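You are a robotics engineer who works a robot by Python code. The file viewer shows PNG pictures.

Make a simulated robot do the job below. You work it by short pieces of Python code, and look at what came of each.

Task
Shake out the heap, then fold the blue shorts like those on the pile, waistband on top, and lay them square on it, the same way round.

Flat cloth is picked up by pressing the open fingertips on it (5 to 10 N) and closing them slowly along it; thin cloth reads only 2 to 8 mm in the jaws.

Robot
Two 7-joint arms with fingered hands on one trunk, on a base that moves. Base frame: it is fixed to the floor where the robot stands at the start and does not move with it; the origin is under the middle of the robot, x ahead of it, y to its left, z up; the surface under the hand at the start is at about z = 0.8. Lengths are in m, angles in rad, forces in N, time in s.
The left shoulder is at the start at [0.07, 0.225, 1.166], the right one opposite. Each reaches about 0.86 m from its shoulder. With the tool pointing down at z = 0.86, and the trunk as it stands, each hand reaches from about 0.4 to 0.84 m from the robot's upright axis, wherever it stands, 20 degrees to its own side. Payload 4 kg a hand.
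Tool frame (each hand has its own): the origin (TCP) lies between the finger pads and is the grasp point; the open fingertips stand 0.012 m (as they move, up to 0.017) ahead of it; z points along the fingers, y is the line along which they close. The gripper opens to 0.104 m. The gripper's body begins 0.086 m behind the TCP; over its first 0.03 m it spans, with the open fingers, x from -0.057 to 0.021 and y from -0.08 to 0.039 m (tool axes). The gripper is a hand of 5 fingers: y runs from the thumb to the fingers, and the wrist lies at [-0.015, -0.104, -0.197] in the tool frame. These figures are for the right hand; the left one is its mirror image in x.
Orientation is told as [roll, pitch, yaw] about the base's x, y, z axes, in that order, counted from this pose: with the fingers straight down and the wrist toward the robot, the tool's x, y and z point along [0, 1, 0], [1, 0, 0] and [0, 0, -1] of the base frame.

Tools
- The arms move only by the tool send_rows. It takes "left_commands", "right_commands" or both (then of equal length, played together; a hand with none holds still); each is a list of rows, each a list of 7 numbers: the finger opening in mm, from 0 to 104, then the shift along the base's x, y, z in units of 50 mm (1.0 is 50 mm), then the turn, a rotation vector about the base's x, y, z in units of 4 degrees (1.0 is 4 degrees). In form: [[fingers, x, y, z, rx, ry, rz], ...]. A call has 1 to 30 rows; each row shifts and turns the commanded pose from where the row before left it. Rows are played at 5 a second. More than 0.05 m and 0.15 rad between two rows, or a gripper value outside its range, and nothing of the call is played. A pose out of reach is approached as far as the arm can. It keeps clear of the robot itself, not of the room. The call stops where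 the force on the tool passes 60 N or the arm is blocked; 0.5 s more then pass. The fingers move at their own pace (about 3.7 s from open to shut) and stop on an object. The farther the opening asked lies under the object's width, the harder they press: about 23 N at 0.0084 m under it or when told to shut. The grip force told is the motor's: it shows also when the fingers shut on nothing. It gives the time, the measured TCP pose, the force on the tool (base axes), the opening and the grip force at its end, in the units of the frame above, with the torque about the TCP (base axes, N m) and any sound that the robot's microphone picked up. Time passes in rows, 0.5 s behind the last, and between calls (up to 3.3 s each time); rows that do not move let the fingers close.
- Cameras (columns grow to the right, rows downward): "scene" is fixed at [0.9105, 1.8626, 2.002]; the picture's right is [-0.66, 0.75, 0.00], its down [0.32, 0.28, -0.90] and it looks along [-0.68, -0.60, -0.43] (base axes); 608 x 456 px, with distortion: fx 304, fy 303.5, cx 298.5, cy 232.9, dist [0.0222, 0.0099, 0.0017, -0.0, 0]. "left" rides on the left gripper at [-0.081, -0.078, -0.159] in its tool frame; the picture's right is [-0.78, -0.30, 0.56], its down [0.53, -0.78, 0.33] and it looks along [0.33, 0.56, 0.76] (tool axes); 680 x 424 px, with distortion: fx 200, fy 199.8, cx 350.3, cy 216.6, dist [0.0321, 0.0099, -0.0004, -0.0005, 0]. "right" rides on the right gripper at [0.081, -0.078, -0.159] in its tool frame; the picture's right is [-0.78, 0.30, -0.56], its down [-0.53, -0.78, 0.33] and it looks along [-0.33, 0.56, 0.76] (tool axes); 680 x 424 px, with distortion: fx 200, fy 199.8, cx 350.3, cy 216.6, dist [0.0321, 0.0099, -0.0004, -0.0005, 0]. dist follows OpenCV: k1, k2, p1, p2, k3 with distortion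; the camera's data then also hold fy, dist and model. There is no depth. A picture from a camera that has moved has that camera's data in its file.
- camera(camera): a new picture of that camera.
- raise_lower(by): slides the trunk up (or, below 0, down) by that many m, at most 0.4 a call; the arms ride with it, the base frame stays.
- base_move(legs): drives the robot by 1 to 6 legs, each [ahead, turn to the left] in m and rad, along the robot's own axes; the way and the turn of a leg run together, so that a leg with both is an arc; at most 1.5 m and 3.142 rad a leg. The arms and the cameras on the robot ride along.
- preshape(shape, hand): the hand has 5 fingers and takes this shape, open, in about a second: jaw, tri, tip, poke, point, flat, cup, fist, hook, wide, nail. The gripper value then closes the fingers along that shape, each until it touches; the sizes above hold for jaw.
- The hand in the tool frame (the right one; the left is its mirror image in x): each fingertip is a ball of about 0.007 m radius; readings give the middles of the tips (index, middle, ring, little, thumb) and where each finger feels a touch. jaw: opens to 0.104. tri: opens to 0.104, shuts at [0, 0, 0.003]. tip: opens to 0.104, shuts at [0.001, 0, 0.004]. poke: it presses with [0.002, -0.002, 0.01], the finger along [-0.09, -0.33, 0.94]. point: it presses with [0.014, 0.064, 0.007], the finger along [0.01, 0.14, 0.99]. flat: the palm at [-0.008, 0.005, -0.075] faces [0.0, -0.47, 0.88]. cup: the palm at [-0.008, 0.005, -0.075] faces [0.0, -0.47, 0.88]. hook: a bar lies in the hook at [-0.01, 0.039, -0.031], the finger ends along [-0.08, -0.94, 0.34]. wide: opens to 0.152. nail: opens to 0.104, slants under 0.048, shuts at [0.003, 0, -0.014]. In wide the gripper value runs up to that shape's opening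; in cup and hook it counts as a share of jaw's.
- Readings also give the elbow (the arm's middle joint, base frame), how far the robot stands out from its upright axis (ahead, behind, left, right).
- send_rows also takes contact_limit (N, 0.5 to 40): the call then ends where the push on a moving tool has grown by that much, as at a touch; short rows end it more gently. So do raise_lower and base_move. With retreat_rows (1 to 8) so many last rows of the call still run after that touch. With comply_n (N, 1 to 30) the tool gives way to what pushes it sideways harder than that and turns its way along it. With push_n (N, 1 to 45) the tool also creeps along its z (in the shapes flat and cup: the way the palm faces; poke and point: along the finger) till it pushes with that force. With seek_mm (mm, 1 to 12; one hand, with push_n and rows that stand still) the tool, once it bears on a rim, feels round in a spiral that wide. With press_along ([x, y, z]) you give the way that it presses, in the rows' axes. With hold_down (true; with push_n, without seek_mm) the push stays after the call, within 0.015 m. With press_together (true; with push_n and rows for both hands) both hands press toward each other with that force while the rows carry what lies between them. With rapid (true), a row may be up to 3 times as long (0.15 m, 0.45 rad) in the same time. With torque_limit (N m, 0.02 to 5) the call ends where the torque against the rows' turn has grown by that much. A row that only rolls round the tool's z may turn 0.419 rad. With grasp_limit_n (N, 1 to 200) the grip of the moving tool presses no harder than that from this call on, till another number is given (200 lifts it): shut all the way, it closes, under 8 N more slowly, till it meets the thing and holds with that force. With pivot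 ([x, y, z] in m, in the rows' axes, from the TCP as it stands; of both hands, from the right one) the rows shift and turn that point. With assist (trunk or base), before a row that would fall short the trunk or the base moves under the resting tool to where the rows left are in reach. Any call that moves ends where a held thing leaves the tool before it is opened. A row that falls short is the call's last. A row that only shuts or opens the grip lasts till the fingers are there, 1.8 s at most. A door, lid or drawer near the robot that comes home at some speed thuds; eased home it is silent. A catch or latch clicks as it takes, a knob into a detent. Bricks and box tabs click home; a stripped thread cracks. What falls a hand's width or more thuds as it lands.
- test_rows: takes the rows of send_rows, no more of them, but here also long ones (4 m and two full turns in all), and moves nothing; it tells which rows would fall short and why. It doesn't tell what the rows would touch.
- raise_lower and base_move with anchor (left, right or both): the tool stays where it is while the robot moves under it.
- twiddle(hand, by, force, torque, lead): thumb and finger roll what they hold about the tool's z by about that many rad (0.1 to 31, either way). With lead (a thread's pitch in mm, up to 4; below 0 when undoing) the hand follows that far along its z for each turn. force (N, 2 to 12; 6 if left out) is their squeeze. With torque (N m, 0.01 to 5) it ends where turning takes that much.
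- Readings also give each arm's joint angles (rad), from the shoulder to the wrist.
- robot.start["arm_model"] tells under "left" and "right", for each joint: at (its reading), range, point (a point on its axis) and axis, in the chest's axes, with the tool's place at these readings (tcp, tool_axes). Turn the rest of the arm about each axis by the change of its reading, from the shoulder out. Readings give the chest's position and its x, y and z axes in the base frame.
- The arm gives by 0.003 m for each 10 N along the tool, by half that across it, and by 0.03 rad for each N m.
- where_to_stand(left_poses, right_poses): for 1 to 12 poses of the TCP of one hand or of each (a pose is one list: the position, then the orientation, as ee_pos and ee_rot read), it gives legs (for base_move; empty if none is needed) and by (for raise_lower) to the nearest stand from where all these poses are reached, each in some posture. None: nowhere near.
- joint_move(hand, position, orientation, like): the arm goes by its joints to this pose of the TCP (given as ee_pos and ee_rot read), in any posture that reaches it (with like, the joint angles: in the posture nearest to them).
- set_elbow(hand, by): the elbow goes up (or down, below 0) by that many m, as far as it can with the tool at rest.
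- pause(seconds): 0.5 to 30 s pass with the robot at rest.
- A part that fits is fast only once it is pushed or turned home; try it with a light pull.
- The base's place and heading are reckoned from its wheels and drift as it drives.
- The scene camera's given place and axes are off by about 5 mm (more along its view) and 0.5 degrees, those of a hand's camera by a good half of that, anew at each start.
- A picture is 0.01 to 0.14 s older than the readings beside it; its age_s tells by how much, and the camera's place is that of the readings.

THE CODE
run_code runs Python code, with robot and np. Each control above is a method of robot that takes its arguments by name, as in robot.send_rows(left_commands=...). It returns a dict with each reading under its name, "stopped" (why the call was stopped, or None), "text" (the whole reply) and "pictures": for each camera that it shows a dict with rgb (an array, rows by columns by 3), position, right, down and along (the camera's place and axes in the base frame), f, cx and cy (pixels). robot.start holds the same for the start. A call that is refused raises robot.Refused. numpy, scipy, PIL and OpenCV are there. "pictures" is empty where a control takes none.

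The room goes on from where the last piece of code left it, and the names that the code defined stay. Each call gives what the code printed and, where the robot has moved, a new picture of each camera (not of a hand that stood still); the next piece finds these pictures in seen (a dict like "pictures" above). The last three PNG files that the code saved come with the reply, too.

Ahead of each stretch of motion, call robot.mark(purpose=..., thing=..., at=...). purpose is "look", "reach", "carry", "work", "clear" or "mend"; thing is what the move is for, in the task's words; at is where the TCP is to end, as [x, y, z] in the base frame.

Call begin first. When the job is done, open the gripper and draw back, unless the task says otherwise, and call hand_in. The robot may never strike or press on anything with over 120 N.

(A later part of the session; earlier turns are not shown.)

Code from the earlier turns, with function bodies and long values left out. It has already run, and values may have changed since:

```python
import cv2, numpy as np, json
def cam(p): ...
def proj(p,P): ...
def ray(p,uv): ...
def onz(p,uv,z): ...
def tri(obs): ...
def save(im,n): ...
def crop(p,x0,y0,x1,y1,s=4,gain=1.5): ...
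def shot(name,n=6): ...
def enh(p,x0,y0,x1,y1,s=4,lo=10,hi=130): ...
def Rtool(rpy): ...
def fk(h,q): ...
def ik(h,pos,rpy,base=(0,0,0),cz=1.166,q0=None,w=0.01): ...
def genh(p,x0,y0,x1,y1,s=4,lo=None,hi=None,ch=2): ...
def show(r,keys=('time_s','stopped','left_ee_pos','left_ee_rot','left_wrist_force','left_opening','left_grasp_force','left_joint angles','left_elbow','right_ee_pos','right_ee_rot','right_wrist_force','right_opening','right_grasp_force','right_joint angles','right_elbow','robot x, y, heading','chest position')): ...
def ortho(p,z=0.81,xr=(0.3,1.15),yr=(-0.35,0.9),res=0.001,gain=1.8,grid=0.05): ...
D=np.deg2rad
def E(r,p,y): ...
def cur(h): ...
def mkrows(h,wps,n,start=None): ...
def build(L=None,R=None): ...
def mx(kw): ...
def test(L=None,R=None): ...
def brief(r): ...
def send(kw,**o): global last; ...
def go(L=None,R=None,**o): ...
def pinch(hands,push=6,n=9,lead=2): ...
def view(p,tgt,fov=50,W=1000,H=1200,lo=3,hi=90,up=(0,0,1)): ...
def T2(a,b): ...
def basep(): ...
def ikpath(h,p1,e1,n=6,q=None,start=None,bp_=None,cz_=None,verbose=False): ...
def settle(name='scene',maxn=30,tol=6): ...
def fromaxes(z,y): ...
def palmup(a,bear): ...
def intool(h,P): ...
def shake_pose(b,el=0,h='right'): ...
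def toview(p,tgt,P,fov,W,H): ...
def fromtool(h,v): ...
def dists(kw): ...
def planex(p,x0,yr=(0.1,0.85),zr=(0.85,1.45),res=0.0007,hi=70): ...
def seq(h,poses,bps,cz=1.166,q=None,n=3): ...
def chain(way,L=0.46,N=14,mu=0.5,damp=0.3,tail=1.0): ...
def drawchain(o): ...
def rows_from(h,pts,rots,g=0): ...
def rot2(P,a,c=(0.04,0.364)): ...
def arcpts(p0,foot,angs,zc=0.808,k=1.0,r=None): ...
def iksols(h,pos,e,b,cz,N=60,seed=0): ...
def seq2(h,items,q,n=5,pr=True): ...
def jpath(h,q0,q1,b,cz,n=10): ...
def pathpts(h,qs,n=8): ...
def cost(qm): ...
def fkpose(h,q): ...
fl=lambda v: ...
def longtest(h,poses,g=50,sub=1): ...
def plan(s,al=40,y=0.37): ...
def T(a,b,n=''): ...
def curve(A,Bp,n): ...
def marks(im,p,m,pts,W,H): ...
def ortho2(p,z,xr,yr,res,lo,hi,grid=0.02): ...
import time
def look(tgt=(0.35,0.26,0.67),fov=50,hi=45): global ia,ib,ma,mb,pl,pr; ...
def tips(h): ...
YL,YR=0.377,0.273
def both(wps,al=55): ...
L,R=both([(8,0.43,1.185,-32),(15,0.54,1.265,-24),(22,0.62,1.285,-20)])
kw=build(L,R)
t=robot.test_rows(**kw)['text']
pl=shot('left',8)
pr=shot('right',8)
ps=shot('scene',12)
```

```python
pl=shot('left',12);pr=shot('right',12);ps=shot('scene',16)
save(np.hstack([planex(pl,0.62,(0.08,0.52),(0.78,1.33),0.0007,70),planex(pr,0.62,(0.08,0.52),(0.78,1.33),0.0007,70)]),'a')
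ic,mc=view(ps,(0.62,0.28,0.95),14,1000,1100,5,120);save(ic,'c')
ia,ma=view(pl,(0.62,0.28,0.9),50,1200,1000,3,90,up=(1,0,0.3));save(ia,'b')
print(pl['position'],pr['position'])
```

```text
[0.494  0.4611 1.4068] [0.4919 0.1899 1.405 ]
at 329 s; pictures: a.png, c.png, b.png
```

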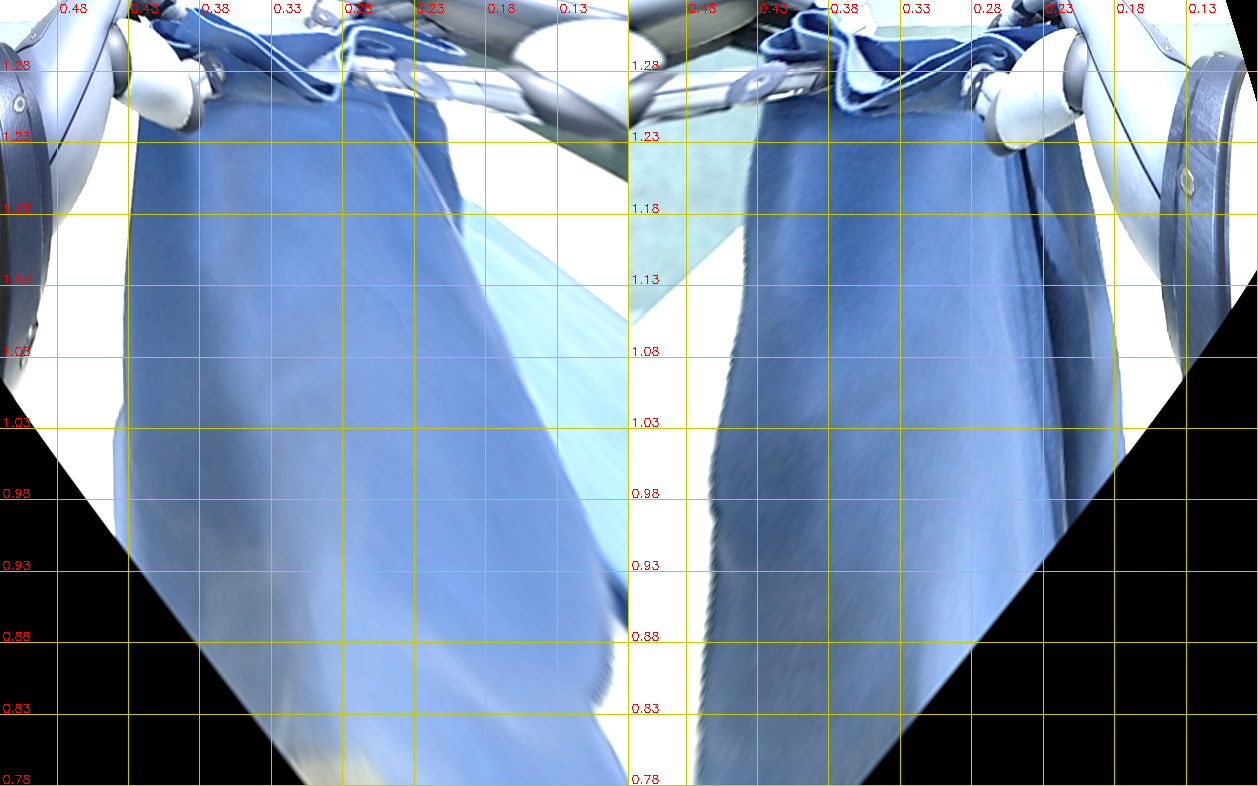

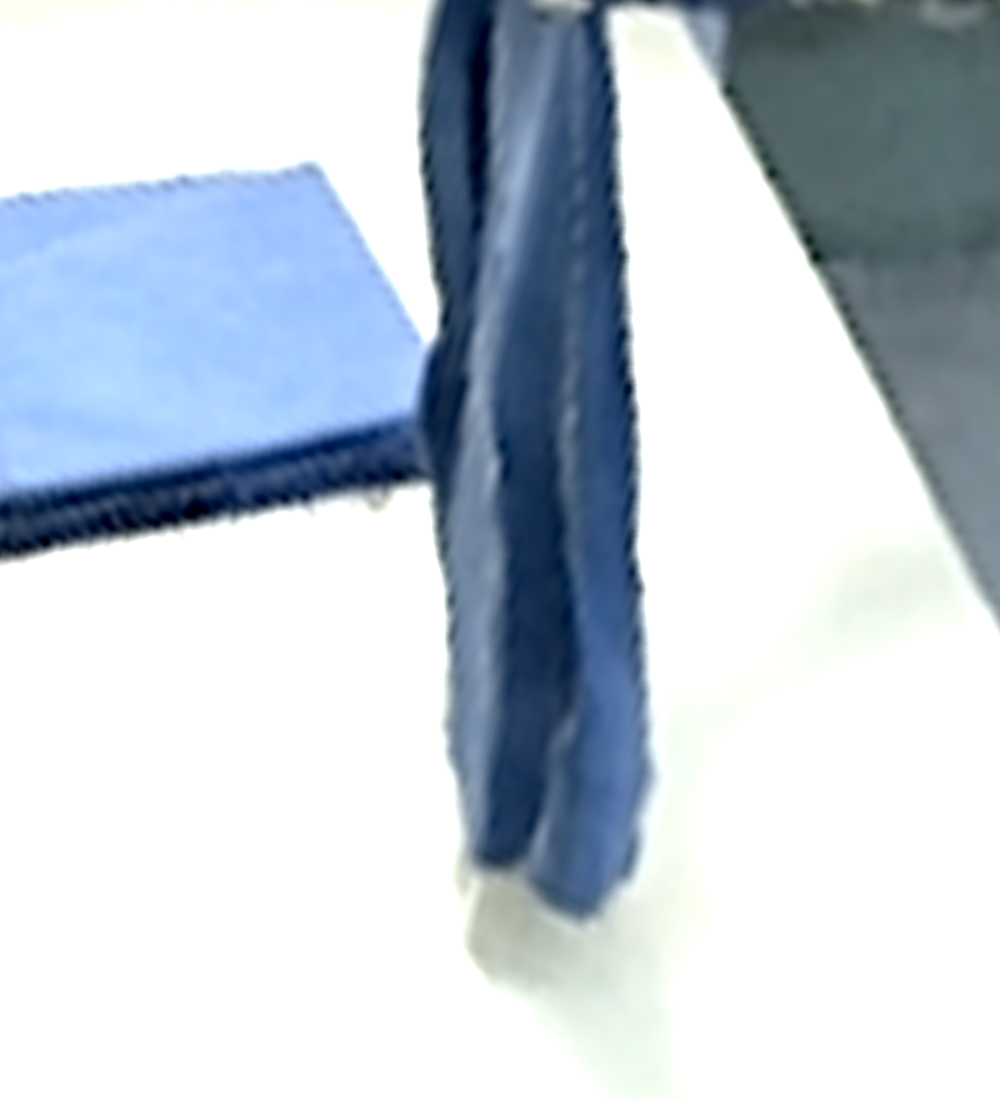

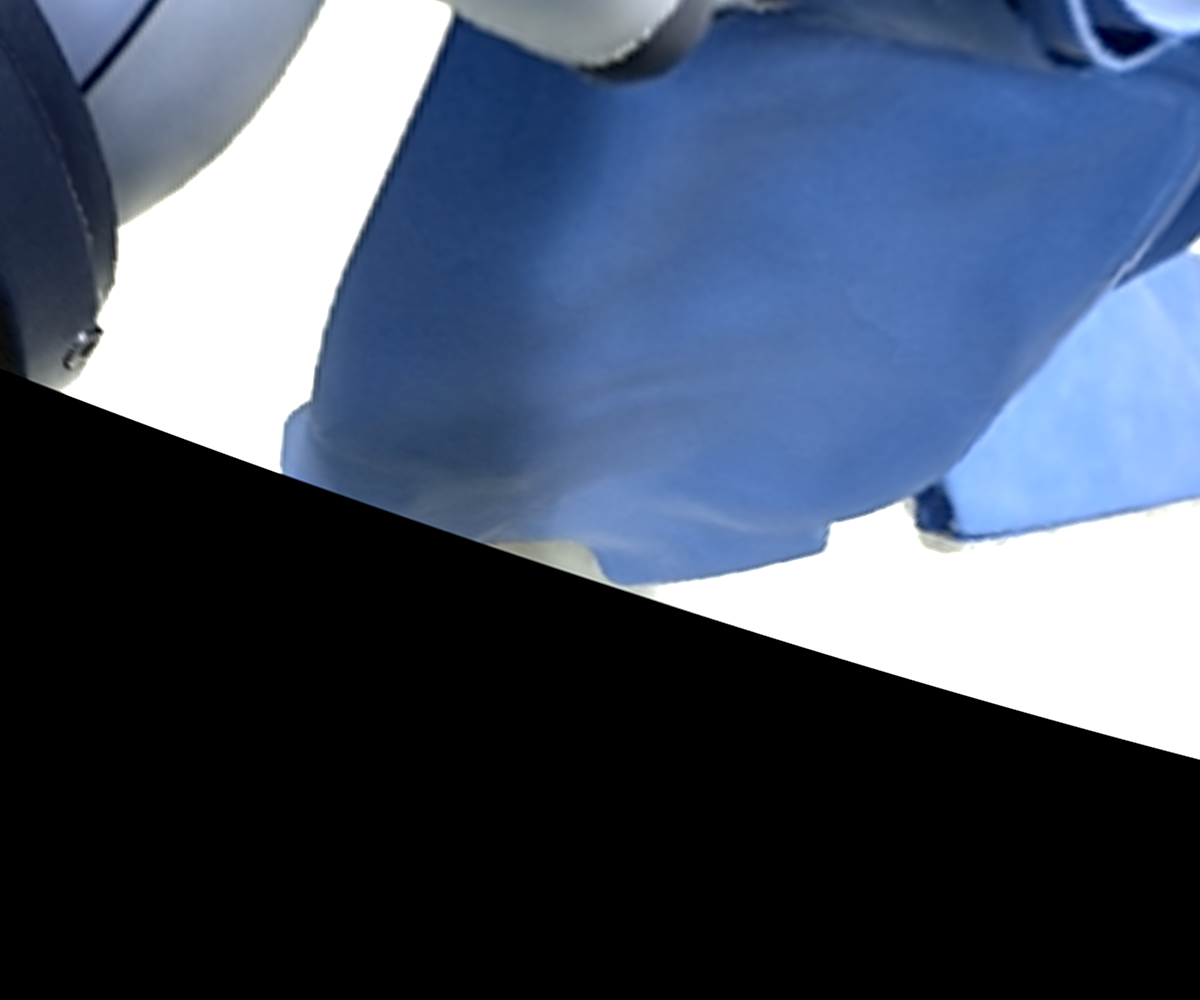

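```python
n=9
xs=np.r_[0.62-0.040*np.arange(1,6),0.385,0.358,0.34,0.332];zs=np.r_[1.285-0.024*np.arange(1,6),1.138,1.114,1.097,1.09]
ths=np.linspace(-20,-24,n)
kw={'left_commands':rows_from('left',[(x,YL,z) for x,z in zip(xs,zs)],[E(-55,t,0) for t in ths]),'right_commands':rows_from('right',[(x,YR,z) for x,z in zip(xs,zs)],[E(55,t,0) for t in ths])}
print(mx(kw));t=robot.test_rows(**kw)['text'];print(t.split('\n')[0])
```

```text
{'left_commands': (np.float64(0.047), np.float64(0.009)), 'right_commands': (np.float64(0.047), np.float64(0.009))}
every row is in reach
at 329 s; pictures: scene
```

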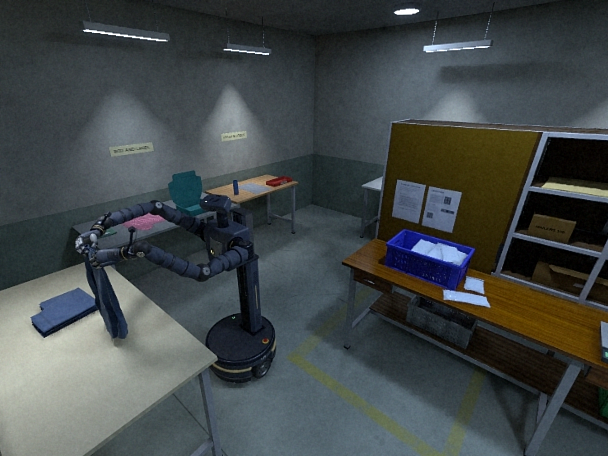

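```python
robot.mark(purpose='work',thing='fold the blue shorts: lay the legs flat',at=[0.332,0.325,1.09])
send(kw)
pl=shot('left',10);pr=shot('right',10);ps=shot('scene',24)
save(ortho(ps,0.808,(0.28,0.68),(-0.02,0.52),0.0005,1.2,0.05),'a')
save(np.hstack([planex(pl,0.345,(0.1,0.48),(0.78,1.15),0.0006,50),planex(pr,0.345,(0.1,0.48),(0.78,1.15),0.0006,50)]),'b')
save(view(ps,(0.42,0.28,0.92),14,1000,1000,5,140)[0],'c')
```

```text
t 331.1 stopped None
left [0.3305, 0.3773, 1.0904] [-54.7 -24.2   0. ] F [2.6, -0.8, 0.5] open 0.0043 grip 23.0 q [0.71, 0.691, -0.466, 2.454, 0.744, -1.087, 1.36] elb [0.123, 0.765, 0.931]
right [0.3317, 0.273, 1.0904] [ 55.2 -24.1  -0.1] F [1.7, -2.5, -0.3] open 0.0063 grip 23.4 q [2.133, 1.136, -2.089, 2.452, 0.187, -0.511, 2.485] elb [0.078, -0.181, 1.19]
   left joints allow a turn about the tool's z of: [0.698, -1.745]
   right joints allow a turn about the tool's z of: [2.793, -0.524]
at 331 s; pictures: scene, right, left, a.png, b.png, c.png
```

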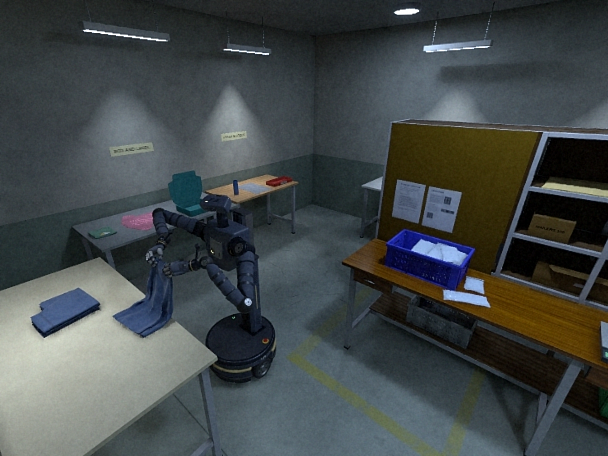

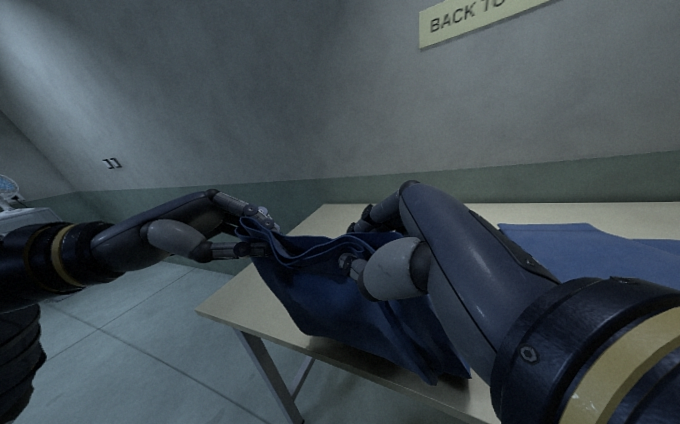

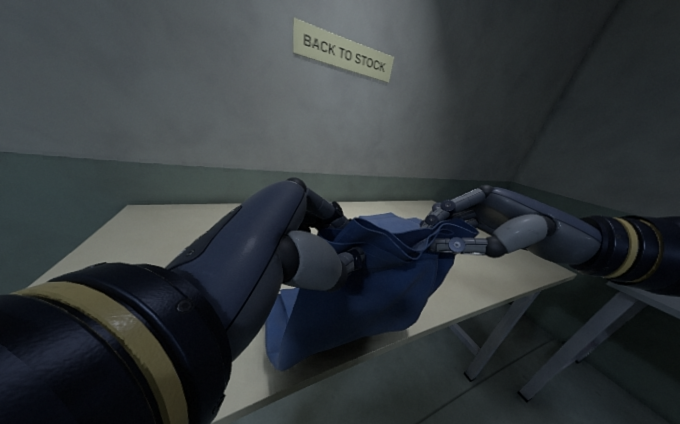

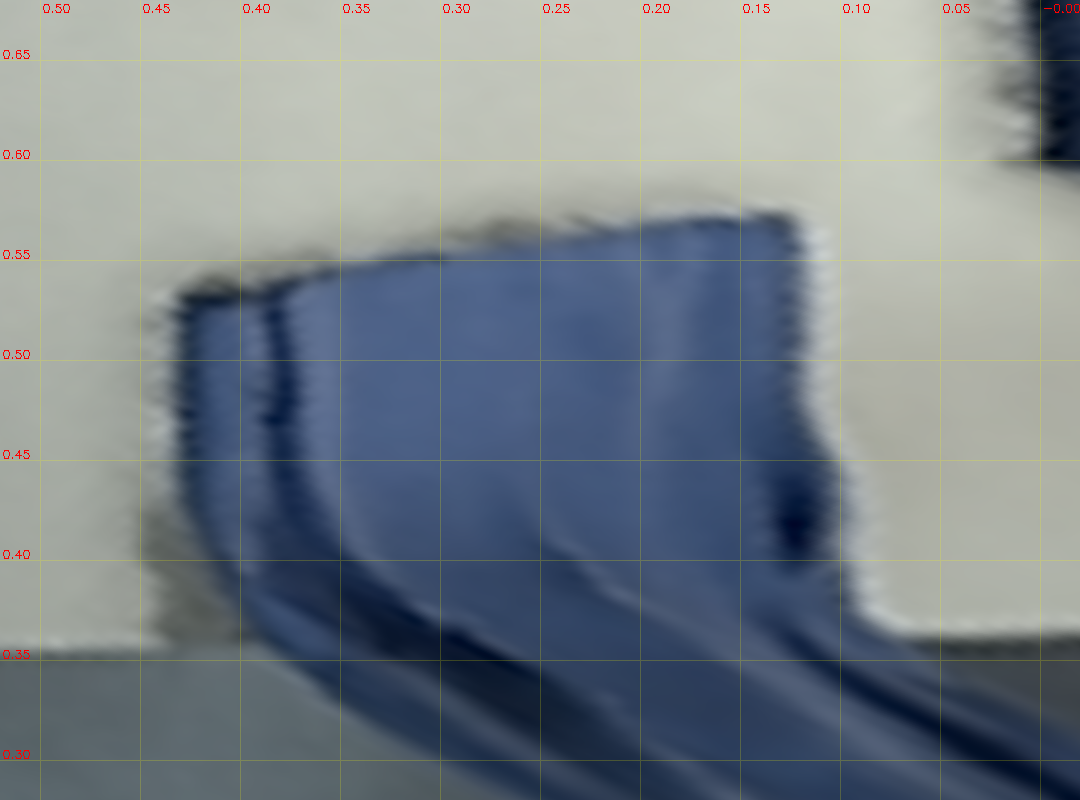

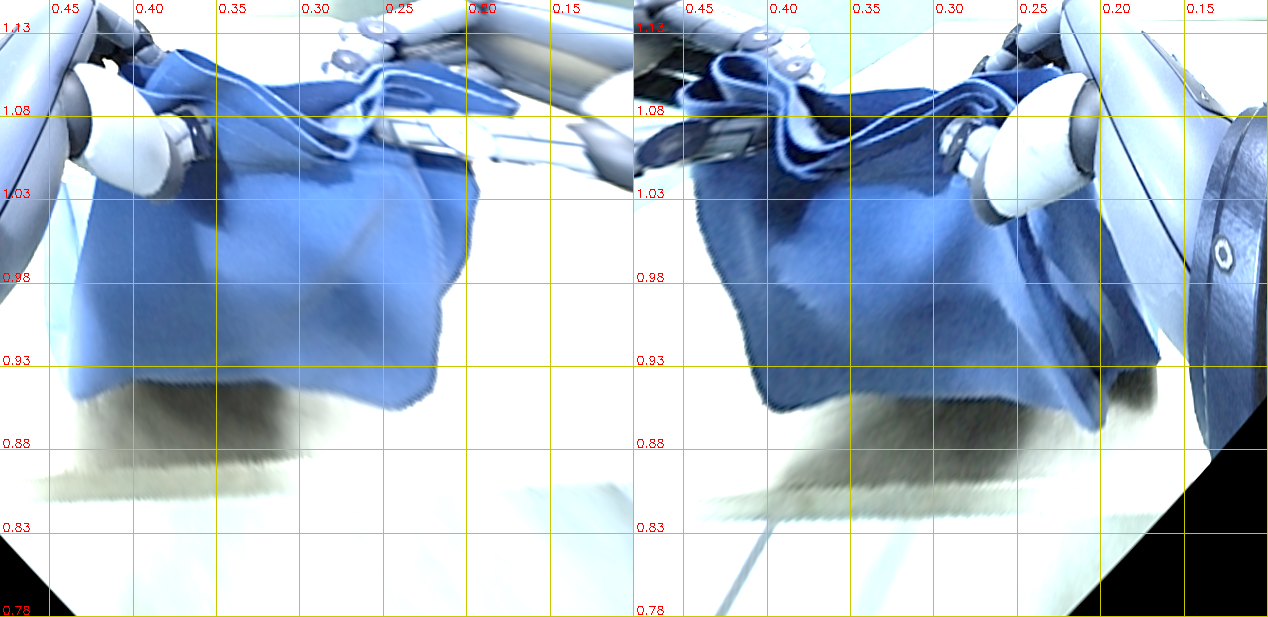

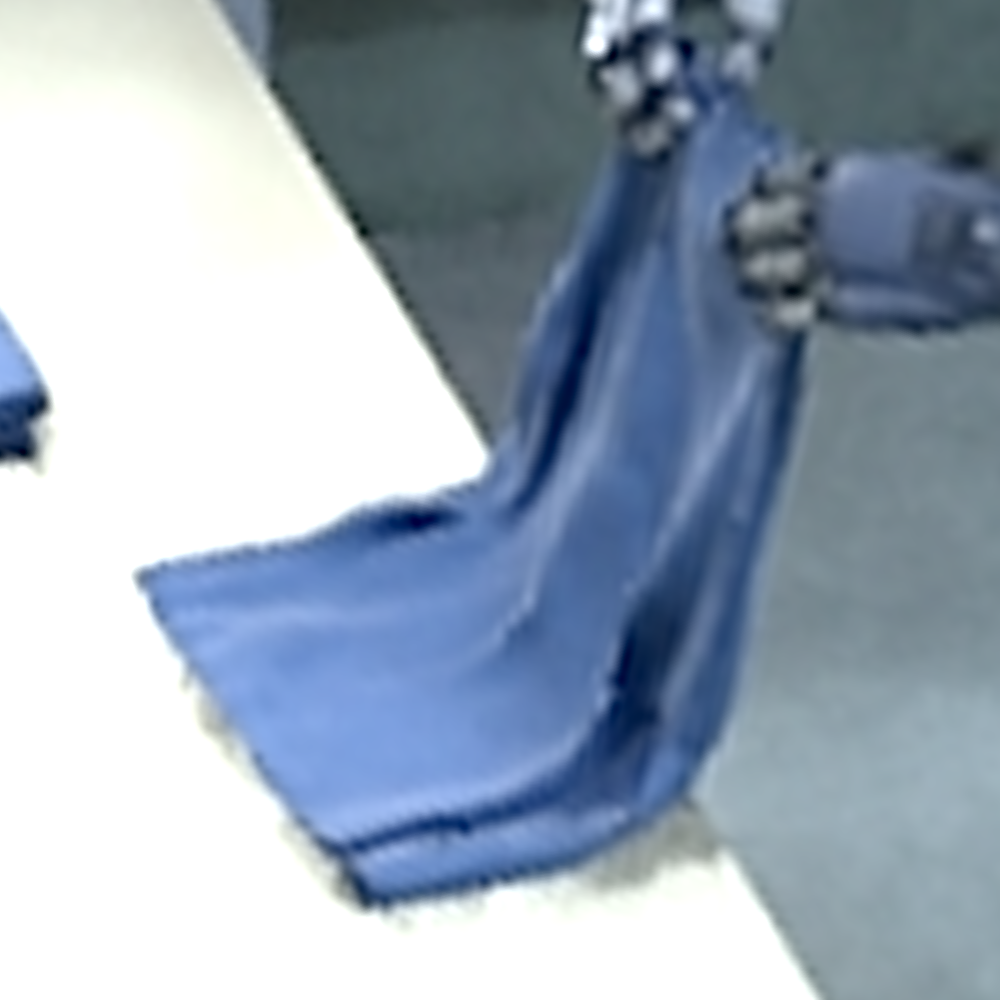

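```python
L=[(9,(0.308,0.395,1.103),E(-61,-10,0),0)];R=[(9,(0.302,0.292,1.116),E(49,-10,0),0)]
kw=build(L,R);t=robot.test_rows(**kw)['text'];print(t.split('\n')[0])
if t.startswith('every'):
    robot.mark(purpose='work',thing='fold the blue shorts: draw the legs square to the edge',at=[0.305,0.343,1.11])
    send(kw)
    pl=shot('left',10);pr=shot('right',10);ps=shot('scene',24)
    save(ortho(ps,0.808,(0.28,0.68),(-0.02,0.52),0.0005,1.2,0.05),'a')
    save(np.hstack([ortho(pl,0.808,(0.28,0.68),(0.05,0.52),0.0007,1.8,0.05),ortho(pr,0.808,(0.28,0.68),(0.05,0.52),0.0007,1.8,0.05)]),'b')
    save(view(ps,(0.42,0.28,0.92),14,1000,1000,5,140)[0],'c')
```

```text
every row is in reach
t 334.2 stopped None
left [0.3084, 0.3946, 1.1033] [-61.2 -10.4  -0.2] F [1.1, -1.1, -1.9] open 0.0043 grip 23.2 q [0.73, 0.752, -0.346, 2.447, 1.04, -1.157, 1.489] elb [0.118, 0.782, 0.945]
right [0.3018, 0.2917, 1.1158] [48.8 -9.9  0.1] F [2.3, -4.6, -0.7] open 0.0059 grip 23.2 q [2.499, 0.977, -2.159, 2.44, 0.976, -0.56, 2.206] elb [0.07, -0.153, 1.268]
   left joints allow a turn about the tool's z of: [4.189, -1.571]
   right joints allow a turn about the tool's z of: [2.443, -6.283]
at 334 s; pictures: scene, right, left, a.png, b.png, c.png
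```

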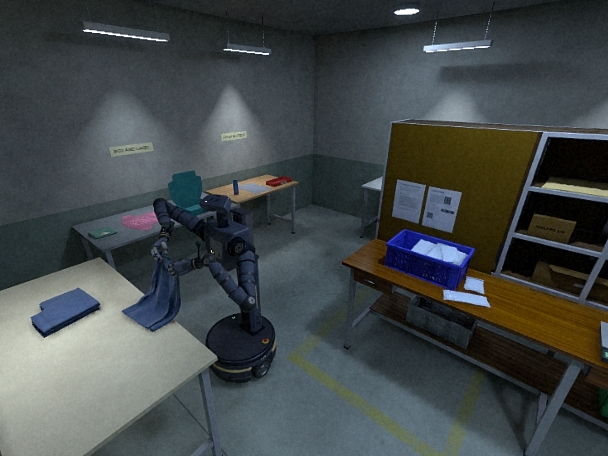

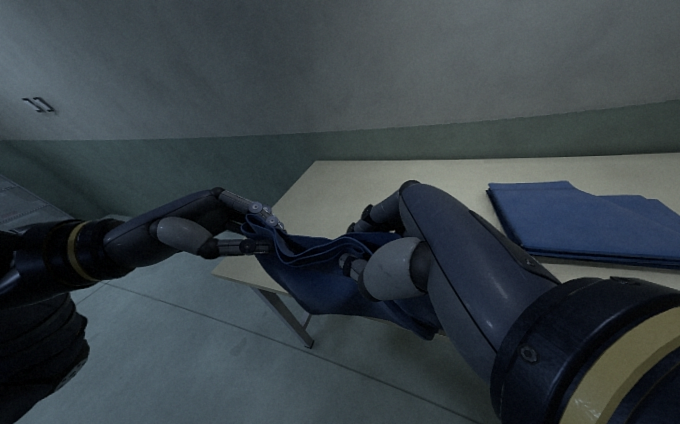

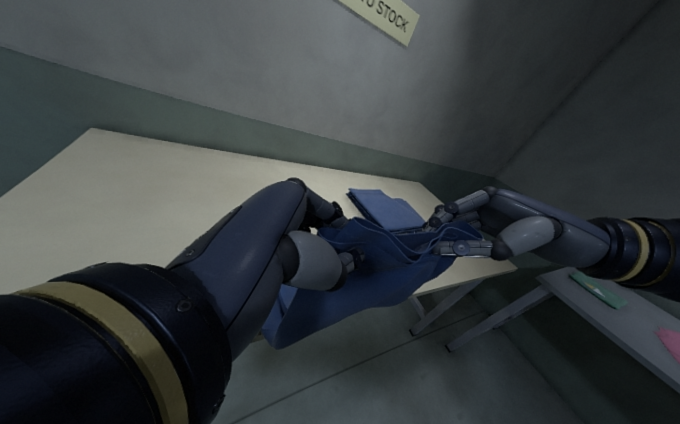

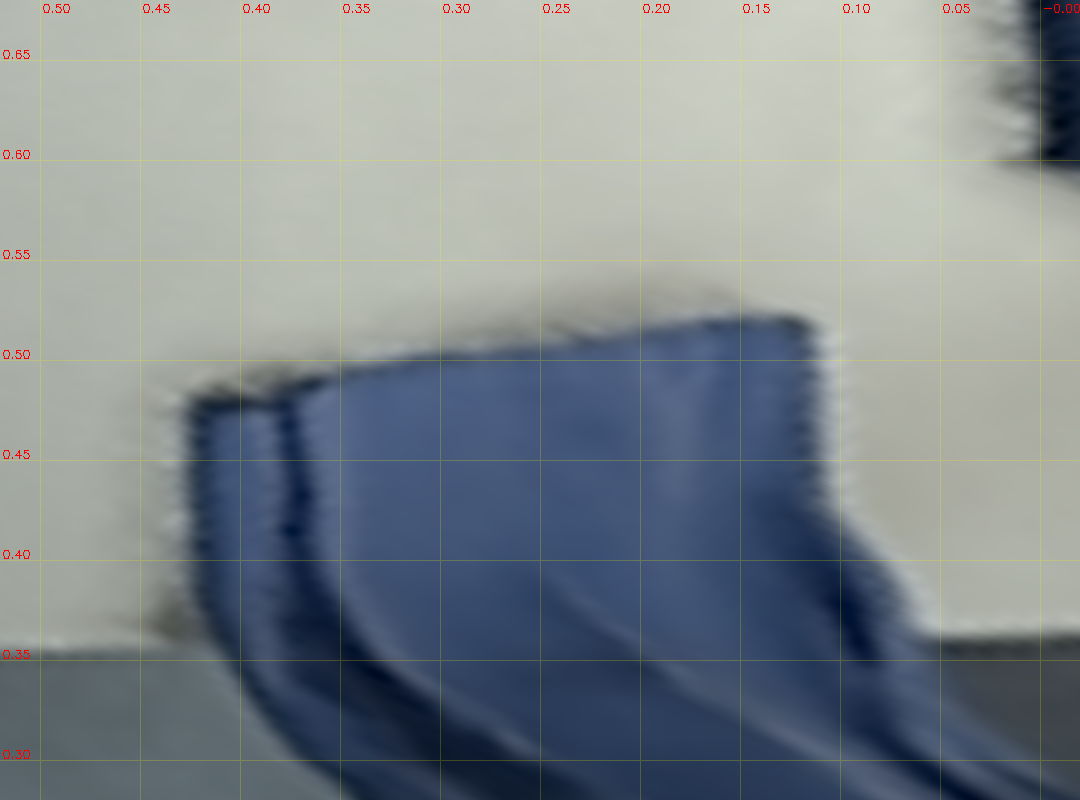

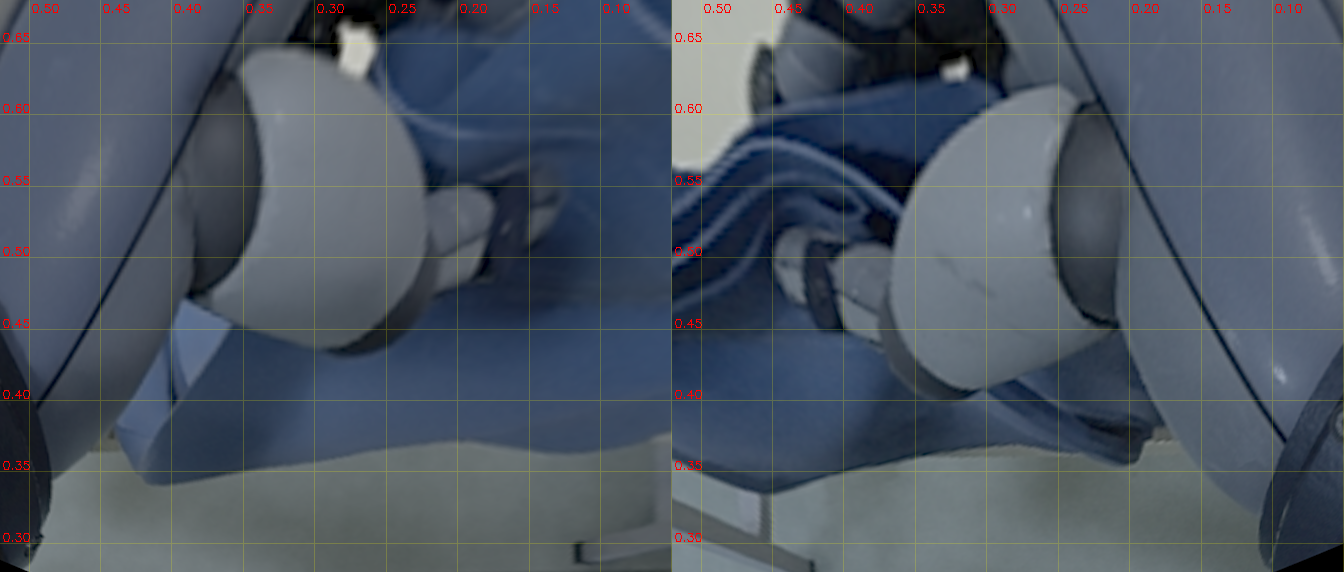

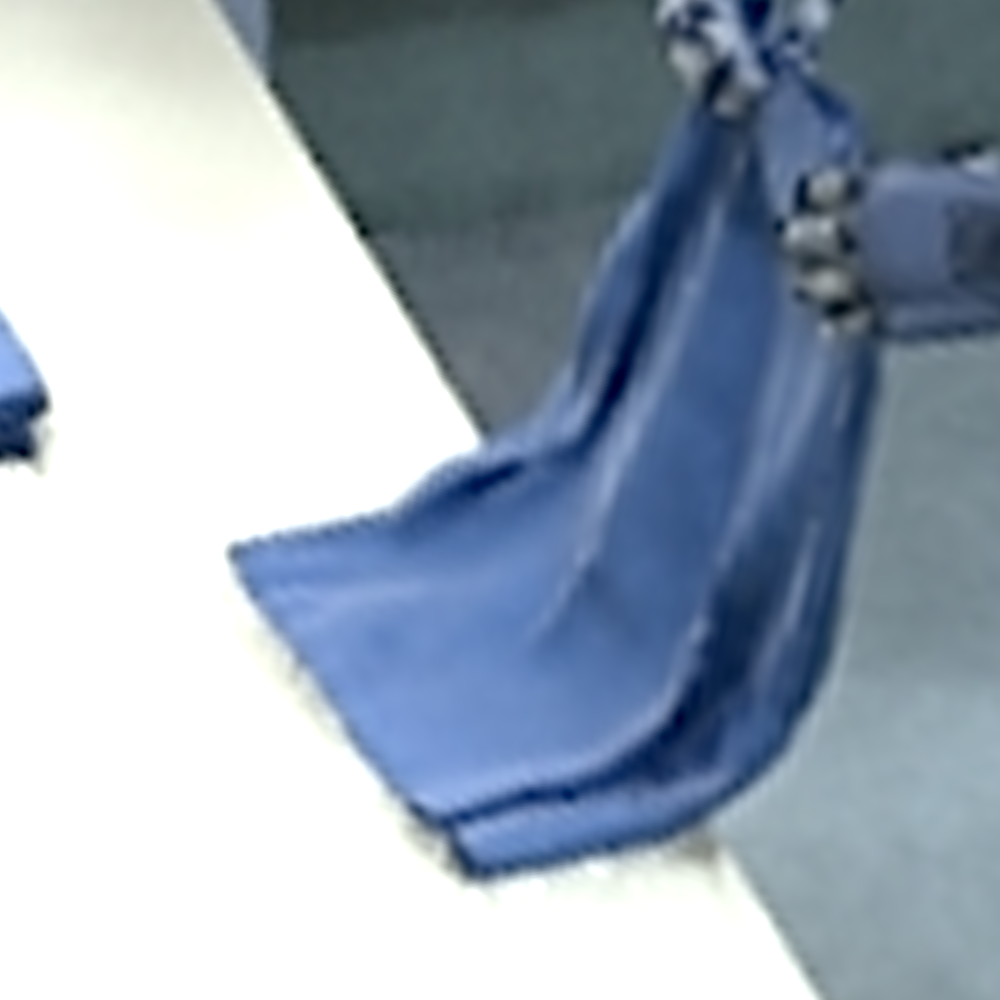

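```python
def sim2(way,p0=None,L=0.44,N=44,c=0.04,mu=0.4,muc=0.6,th=0.012,edge=0.369,steps=1500,zt=0.806):
    """quasi-static strip: way = list of (x,z,dir_deg) of the pinch; dir = direction in which the cloth leaves (0 = down, + = toward -x)"""
    l=L/N;g=9.81;B=c**3*g;dt=2.5e-4*(0.04/c)**1.5*0.8;out=[]
    p=p0.copy();v=np.zeros_like(p);way=np.array(way,float)
    idx=np.arange(N+1);far=(np.abs(idx[:,None]-idx[None,:])>3)
    for s in range(len(way)-1):
        for k in range(steps):
            a=way[s]+(way[s+1]-way[s])*(k+1)/steps
            f=np.zeros_like(p);f[:,1]-=g
            cu=p[:-2]-2*p[1:-1]+p[2:];kb=B/l**4;f[:-2]-=kb*cu;f[1:-1]+=2*kb*cu;f[2:]-=kb*cu
            v+=f*dt;v*=1-6*dt;q=p+v*dt
            h0=a[:2];h1=h0+l*np.array([-np.sin(D(a[2])),-np.cos(D(a[2]))])
            for it in range(3):
                q[0]=h0;q[1]=h1
                for par in (1,0):
                    i=np.arange(par,N,2);d=q[i+1]-q[i];n=np.linalg.norm(d,axis=1)[:,None];e=d*(1-l/n)*0.5
                    q[i]+=e;q[i+1]-=e
            # table (rounded edge)
            cx=np.maximum(q[:,0],edge+0.004);dv=q-np.c_[cx,np.full(N+1,zt-0.01)];dn=np.linalg.norm(dv,axis=1)+1e-9;pen=np.maximum(0,0.01-dn);nn=dv/dn[:,None]
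            q+=nn*pen[:,None];tt=np.c_[nn[:,1],-nn[:,0]];dx=((q-p)*tt).sum(1);q-=tt*(np.sign(dx)*np.minimum(abs(dx),mu*pen))[:,None]
            # upper layer on the lower one
            lo=np.arange(int(N*0.62),N+1);up=np.arange(2,int(N*0.55))
            if q[lo[-1],0]>q[lo[0],0]:
                m=(q[up,0]>q[lo[0],0])&(q[up,0]<q[N,0]);u=up[m]
                if len(u):
                    j=lo[np.clip(np.searchsorted(q[lo,0],q[u,0]),0,len(lo)-1)];pn=np.maximum(0,q[j,1]+th-q[u,1])
                    q[u,1]+=pn;rel=(q[u,0]-p[u,0])-(q[j,0]-p[j,0]);fr=np.sign(rel)*np.minimum(abs(rel)*0.5,muc*pn);q[u,0]-=fr
                    np.add.at(q[:,0],j,fr);dx=q[j,0]-p[j,0];np.add.at(q[:,0],j,-np.sign(dx)*np.minimum(abs(dx),mu*pn))
            q[0]=h0;q[1]=h1;v=(q-p)/dt;p=q
        out.append(p.copy())
    return out
def draw2(sets,name):
    im=np.full((900,1000,3),255,np.uint8);S=2200;f=lambda P:np.c_[(P[:,0]-0.24)*S,(1.14-P[:,1])*S].astype(np.int32)
    cv2.polylines(im,[f(np.array([[0.7,0.8],[0.369,0.8],[0.369,0.775],[0.7,0.775]]))],False,(0,0,0),2)
    for x in np.arange(0.25,0.7,0.05): cv2.line(im,(int((x-0.24)*S),0),(int((x-0.24)*S),900),(220,220,220),1);cv2.putText(im,'%.2f'%x,(int((x-0.24)*S),12),0,0.45,(0,0,0),1)
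    for o,col in sets:
        for P in o: cv2.polylines(im,[f(P)],False,col,2)
    save(im,name)
N=44;s=np.linspace(0,0.44,N+1);p0=np.where((s<0.28)[:,None],np.c_[0.40+0*s,1.09-s],np.c_[0.40+s-0.28,0.81+0*s])
t0=time.time();res={}
for c in (0.035,0.05):
    o=sim2([(0.40,1.09,-24),(0.36,1.09,-24),(0.331,1.09,-24),(0.331,1.09,-24),(0.305,1.11,-10),(0.305,1.11,-10)],p0,c=c,steps=2500);res[c]=o;print(c,[round(P[-1,0],3) for P in o],time.time()-t0)
draw2([(res[0.035][2::2],(200,0,0)),(res[0.05][2::2],(0,0,200))],'a')
```

```text
0.035 [np.float64(0.561), np.float64(0.561), np.float64(0.561), np.float64(0.535), np.float64(0.519)] 1.8965411186218262
0.05 [np.float64(0.566), np.float64(0.566), np.float64(0.566), np.float64(0.549), np.float64(0.521)] 3.775078535079956
at 334 s; pictures: a.png
```

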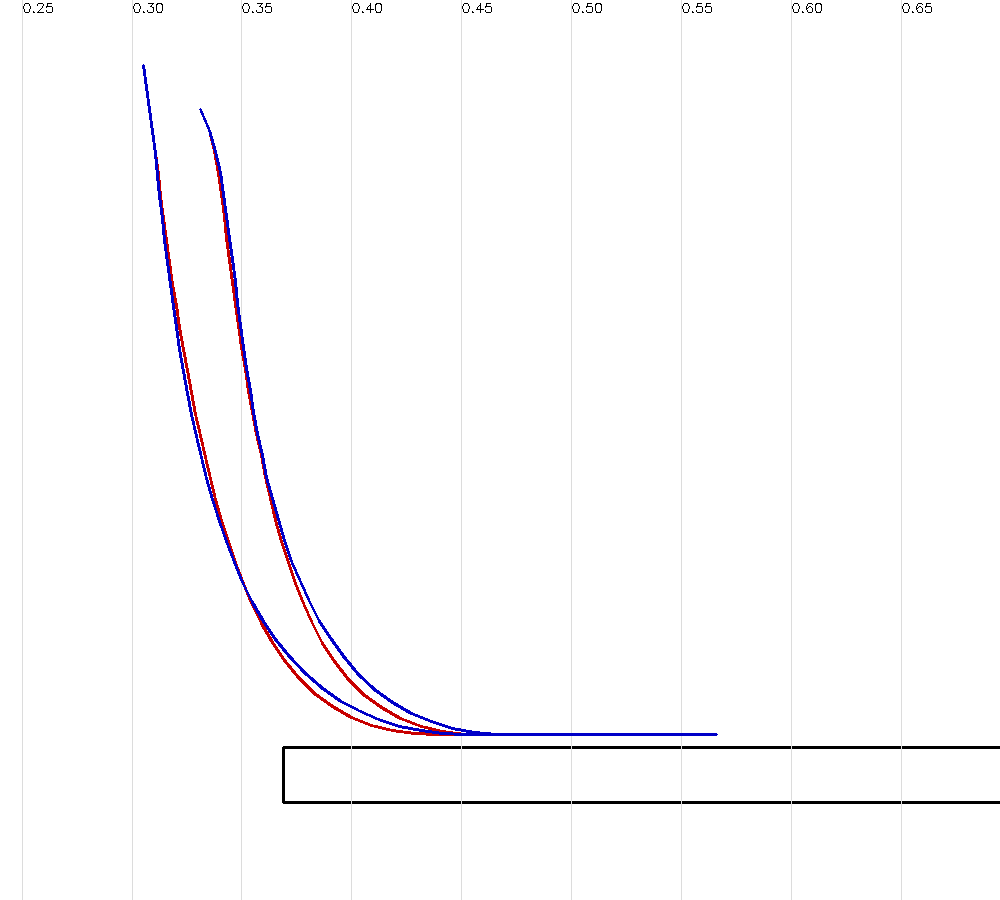

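```python
paths={'mid':[(0.305,1.11,-10),(0.36,1.085,-5),(0.42,1.045,0),(0.475,0.99,8),(0.52,0.925,15),(0.55,0.855,25),(0.55,0.855,25)],
       'wide':[(0.305,1.11,-10),(0.37,1.095,-5),(0.44,1.06,0),(0.50,1.0,8),(0.54,0.93,15),(0.555,0.855,25),(0.555,0.855,25)]}
ims=[]
for nm,w in paths.items():
    sets=[]
    for c,col in ((0.028,(200,0,0)),(0.042,(0,0,200))):
        o=sim2([(0.305,1.11,-10)]+w,res[0.035][-1]-np.c_[np.linspace(0,0.006,45),np.zeros(45)],c=c,steps=3000);sets.append((o,col))
        print(nm,c,'hem',[float(round(P[-1,0],3)) for P in o],'fold x',[float(round(P[:,0].min(),3)) for P in o],'zmin',float(round(o[-1][:,1].min(),3)))
    draw2(sets,'a' if nm=='mid' else 'b')
```

```text
mid 0.028 hem [0.512, 0.512, 0.512, 0.512, 0.512, 0.512, 0.511] fold x [0.305, 0.337, 0.332, 0.335, 0.336, 0.334, 0.332] zmin 0.783
mid 0.042 hem [0.513, 0.513, 0.513, 0.513, 0.513, 0.513, 0.513] fold x [0.305, 0.332, 0.324, 0.324, 0.331, 0.33, 0.33] zmin 0.801
wide 0.028 hem [0.512, 0.512, 0.512, 0.512, 0.512, 0.512, 0.512] fold x [0.305, 0.347, 0.344, 0.361, 0.364, 0.362, 0.362] zmin 0.806
wide 0.042 hem [0.513, 0.513, 0.513, 0.513, 0.513, 0.511, 0.439] fold x [0.305, 0.341, 0.339, 0.339, 0.354, 0.398, 0.439] zmin 0.806
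at 334 s; pictures: a.png, b.png
```

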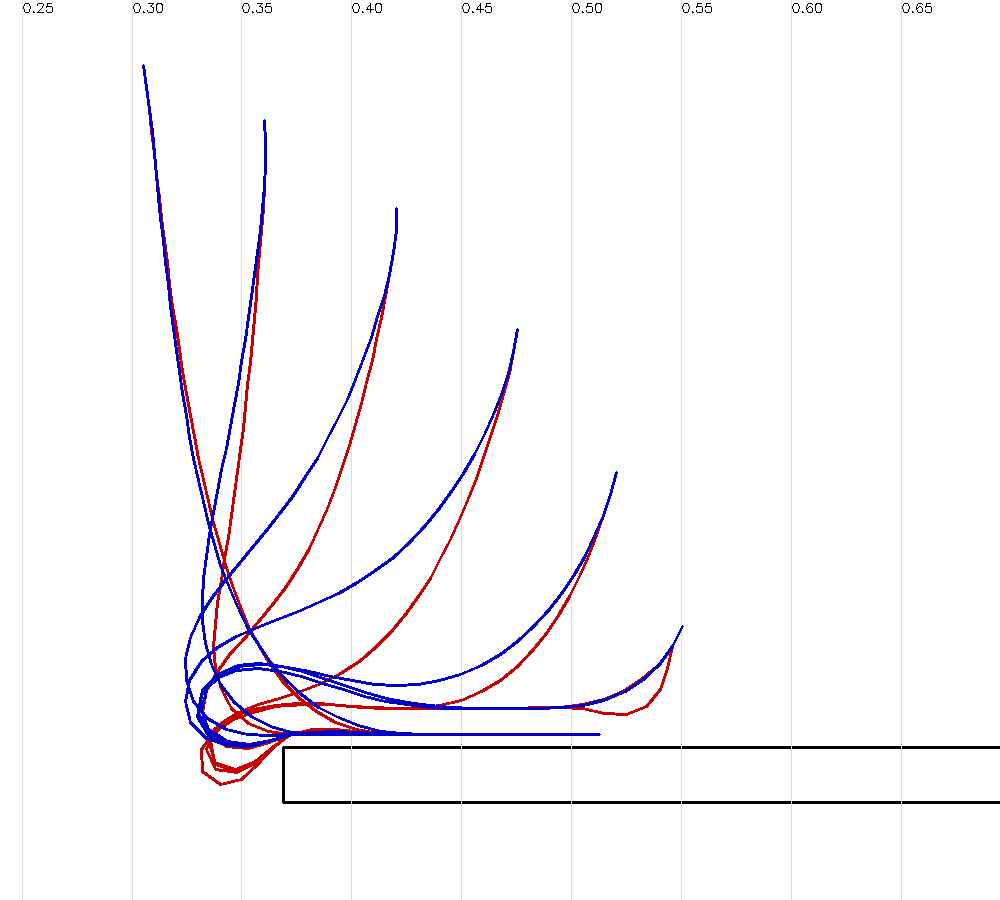

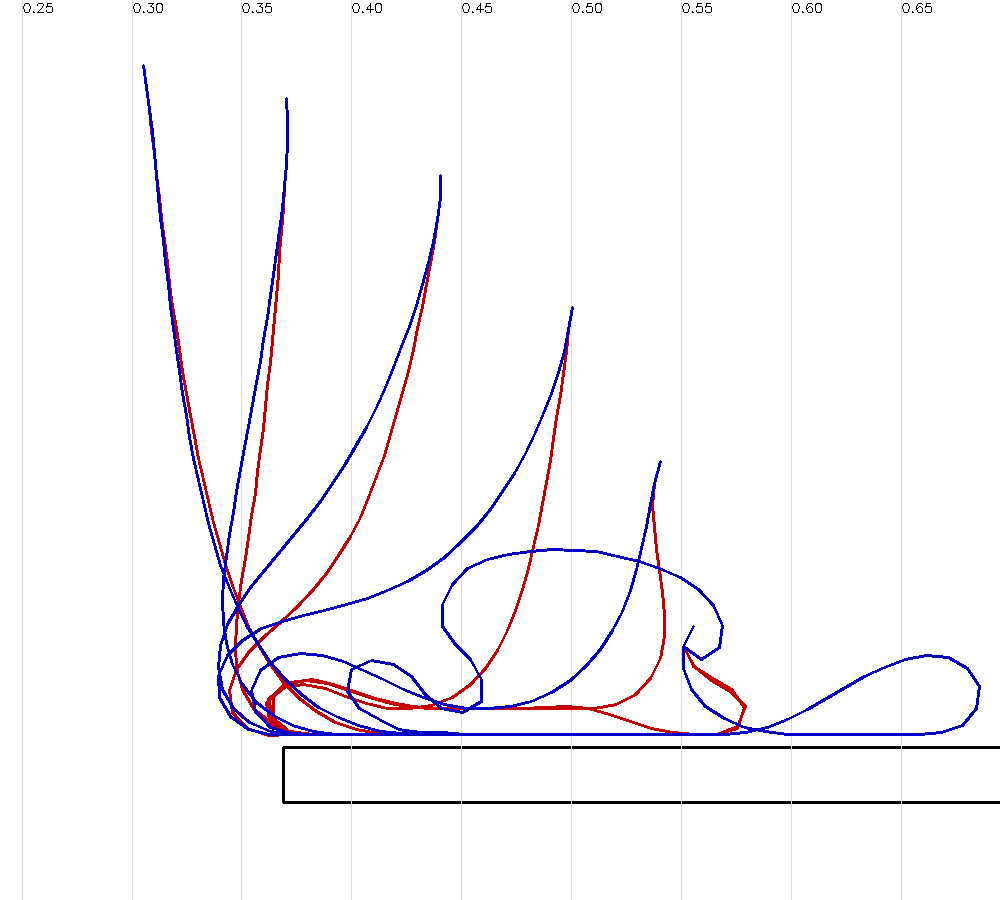

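```python
def pair(wps,sep=0.104):
    L=[];R=[]
    for n,x,y,z,th,yaw,al in wps:
        d=0.5*sep*np.array([-np.sin(D(yaw)),np.cos(D(yaw)),0]);c=np.array([x,y,z])
        L.append((n,c+d,E(-al,th,yaw),0));R.append((n,c-d,E(al,th,yaw),0))
    return L,R
W1=[(5,0.353,0.347,1.085,-5,2,55),(10,0.412,0.352,1.045,0,4,55),(16,0.467,0.356,0.99,8,4,55)]
W2=[(22,0.512,0.36,0.925,15,4,55),(29,0.542,0.362,0.855,25,4,55)]
test(*pair(W1+W2))
L,R=pair(W1);kw=build(L,R);t=robot.test_rows(**kw)['text'];print(t.split('\n')[0],dists(kw))
if t.startswith('every'):
    robot.mark(purpose='work',thing='fold the blue shorts, waistband over the legs',at=[0.542,0.362,0.855])
    send(kw)
    pl=shot('left',10);pr=shot('right',10);ps=shot('scene',24)
    save(enh(pl,150,130,560,424,3,3,110),'a');save(enh(pr,130,130,540,424,3,3,110),'b')
    save(view(ps,(0.42,0.28,0.88),14,1000,1000,5,140)[0],'c')
```

```text
{'left_commands': (np.float64(0.015), np.float64(0.03)), 'right_commands': (np.float64(0.015), np.float64(0.029))}
every row is in reach
left fingertips at the last pose, as now bent (base frame): [[0.552, 0.408, 0.85], [0.543, 0.417, 0.84], [0.533, 0.428, 0.832], [0.53, 0.448, 0.826], [0.536, 0.412, 0.856]]
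right fingertips at the last pose, as now bent (base frame): [[0.557, 0.316, 0.851], [0.551, 0.307, 0.84], [0.542, 0.295, 0.832], [0.543, 0.276, 0.827], [0.541, 0.31, 0.856]]
every row is in reach [0.1037 0.1036 0.1036 0.1038 0.104  0.1041 0.1041 0.104  0.104  0.104  0.104  0.104  0.104  0.104  0.104  0.104 ]
t 338.0 stopped None
left [0.4636, 0.4079, 0.9899] [-54.7   8.2   4.1] F [-0.3, -1.2, -0.9] open 0.0043 grip 22.8 q [0.84, 0.597, -0.562, 1.829, 1.093, -1.166, 1.236] elb [0.159, 0.738, 0.942]
right [0.47, 0.3043, 0.9907] [55.4  8.1  4.1] F [-0.5, -5.6, 0.5] open 0.0059 grip 23.4 q [2.201, 0.489, -2.559, 1.702, 0.845, 0.197, 2.485] elb [0.191, -0.033, 1.277]
   left joints allow a turn about the tool's z of: [2.793, -2.443]
   right joints allow a turn about the tool's z of: [0.0, -2.269]
at 338 s; pictures: scene, right, left, a.png, b.png, c.png
```

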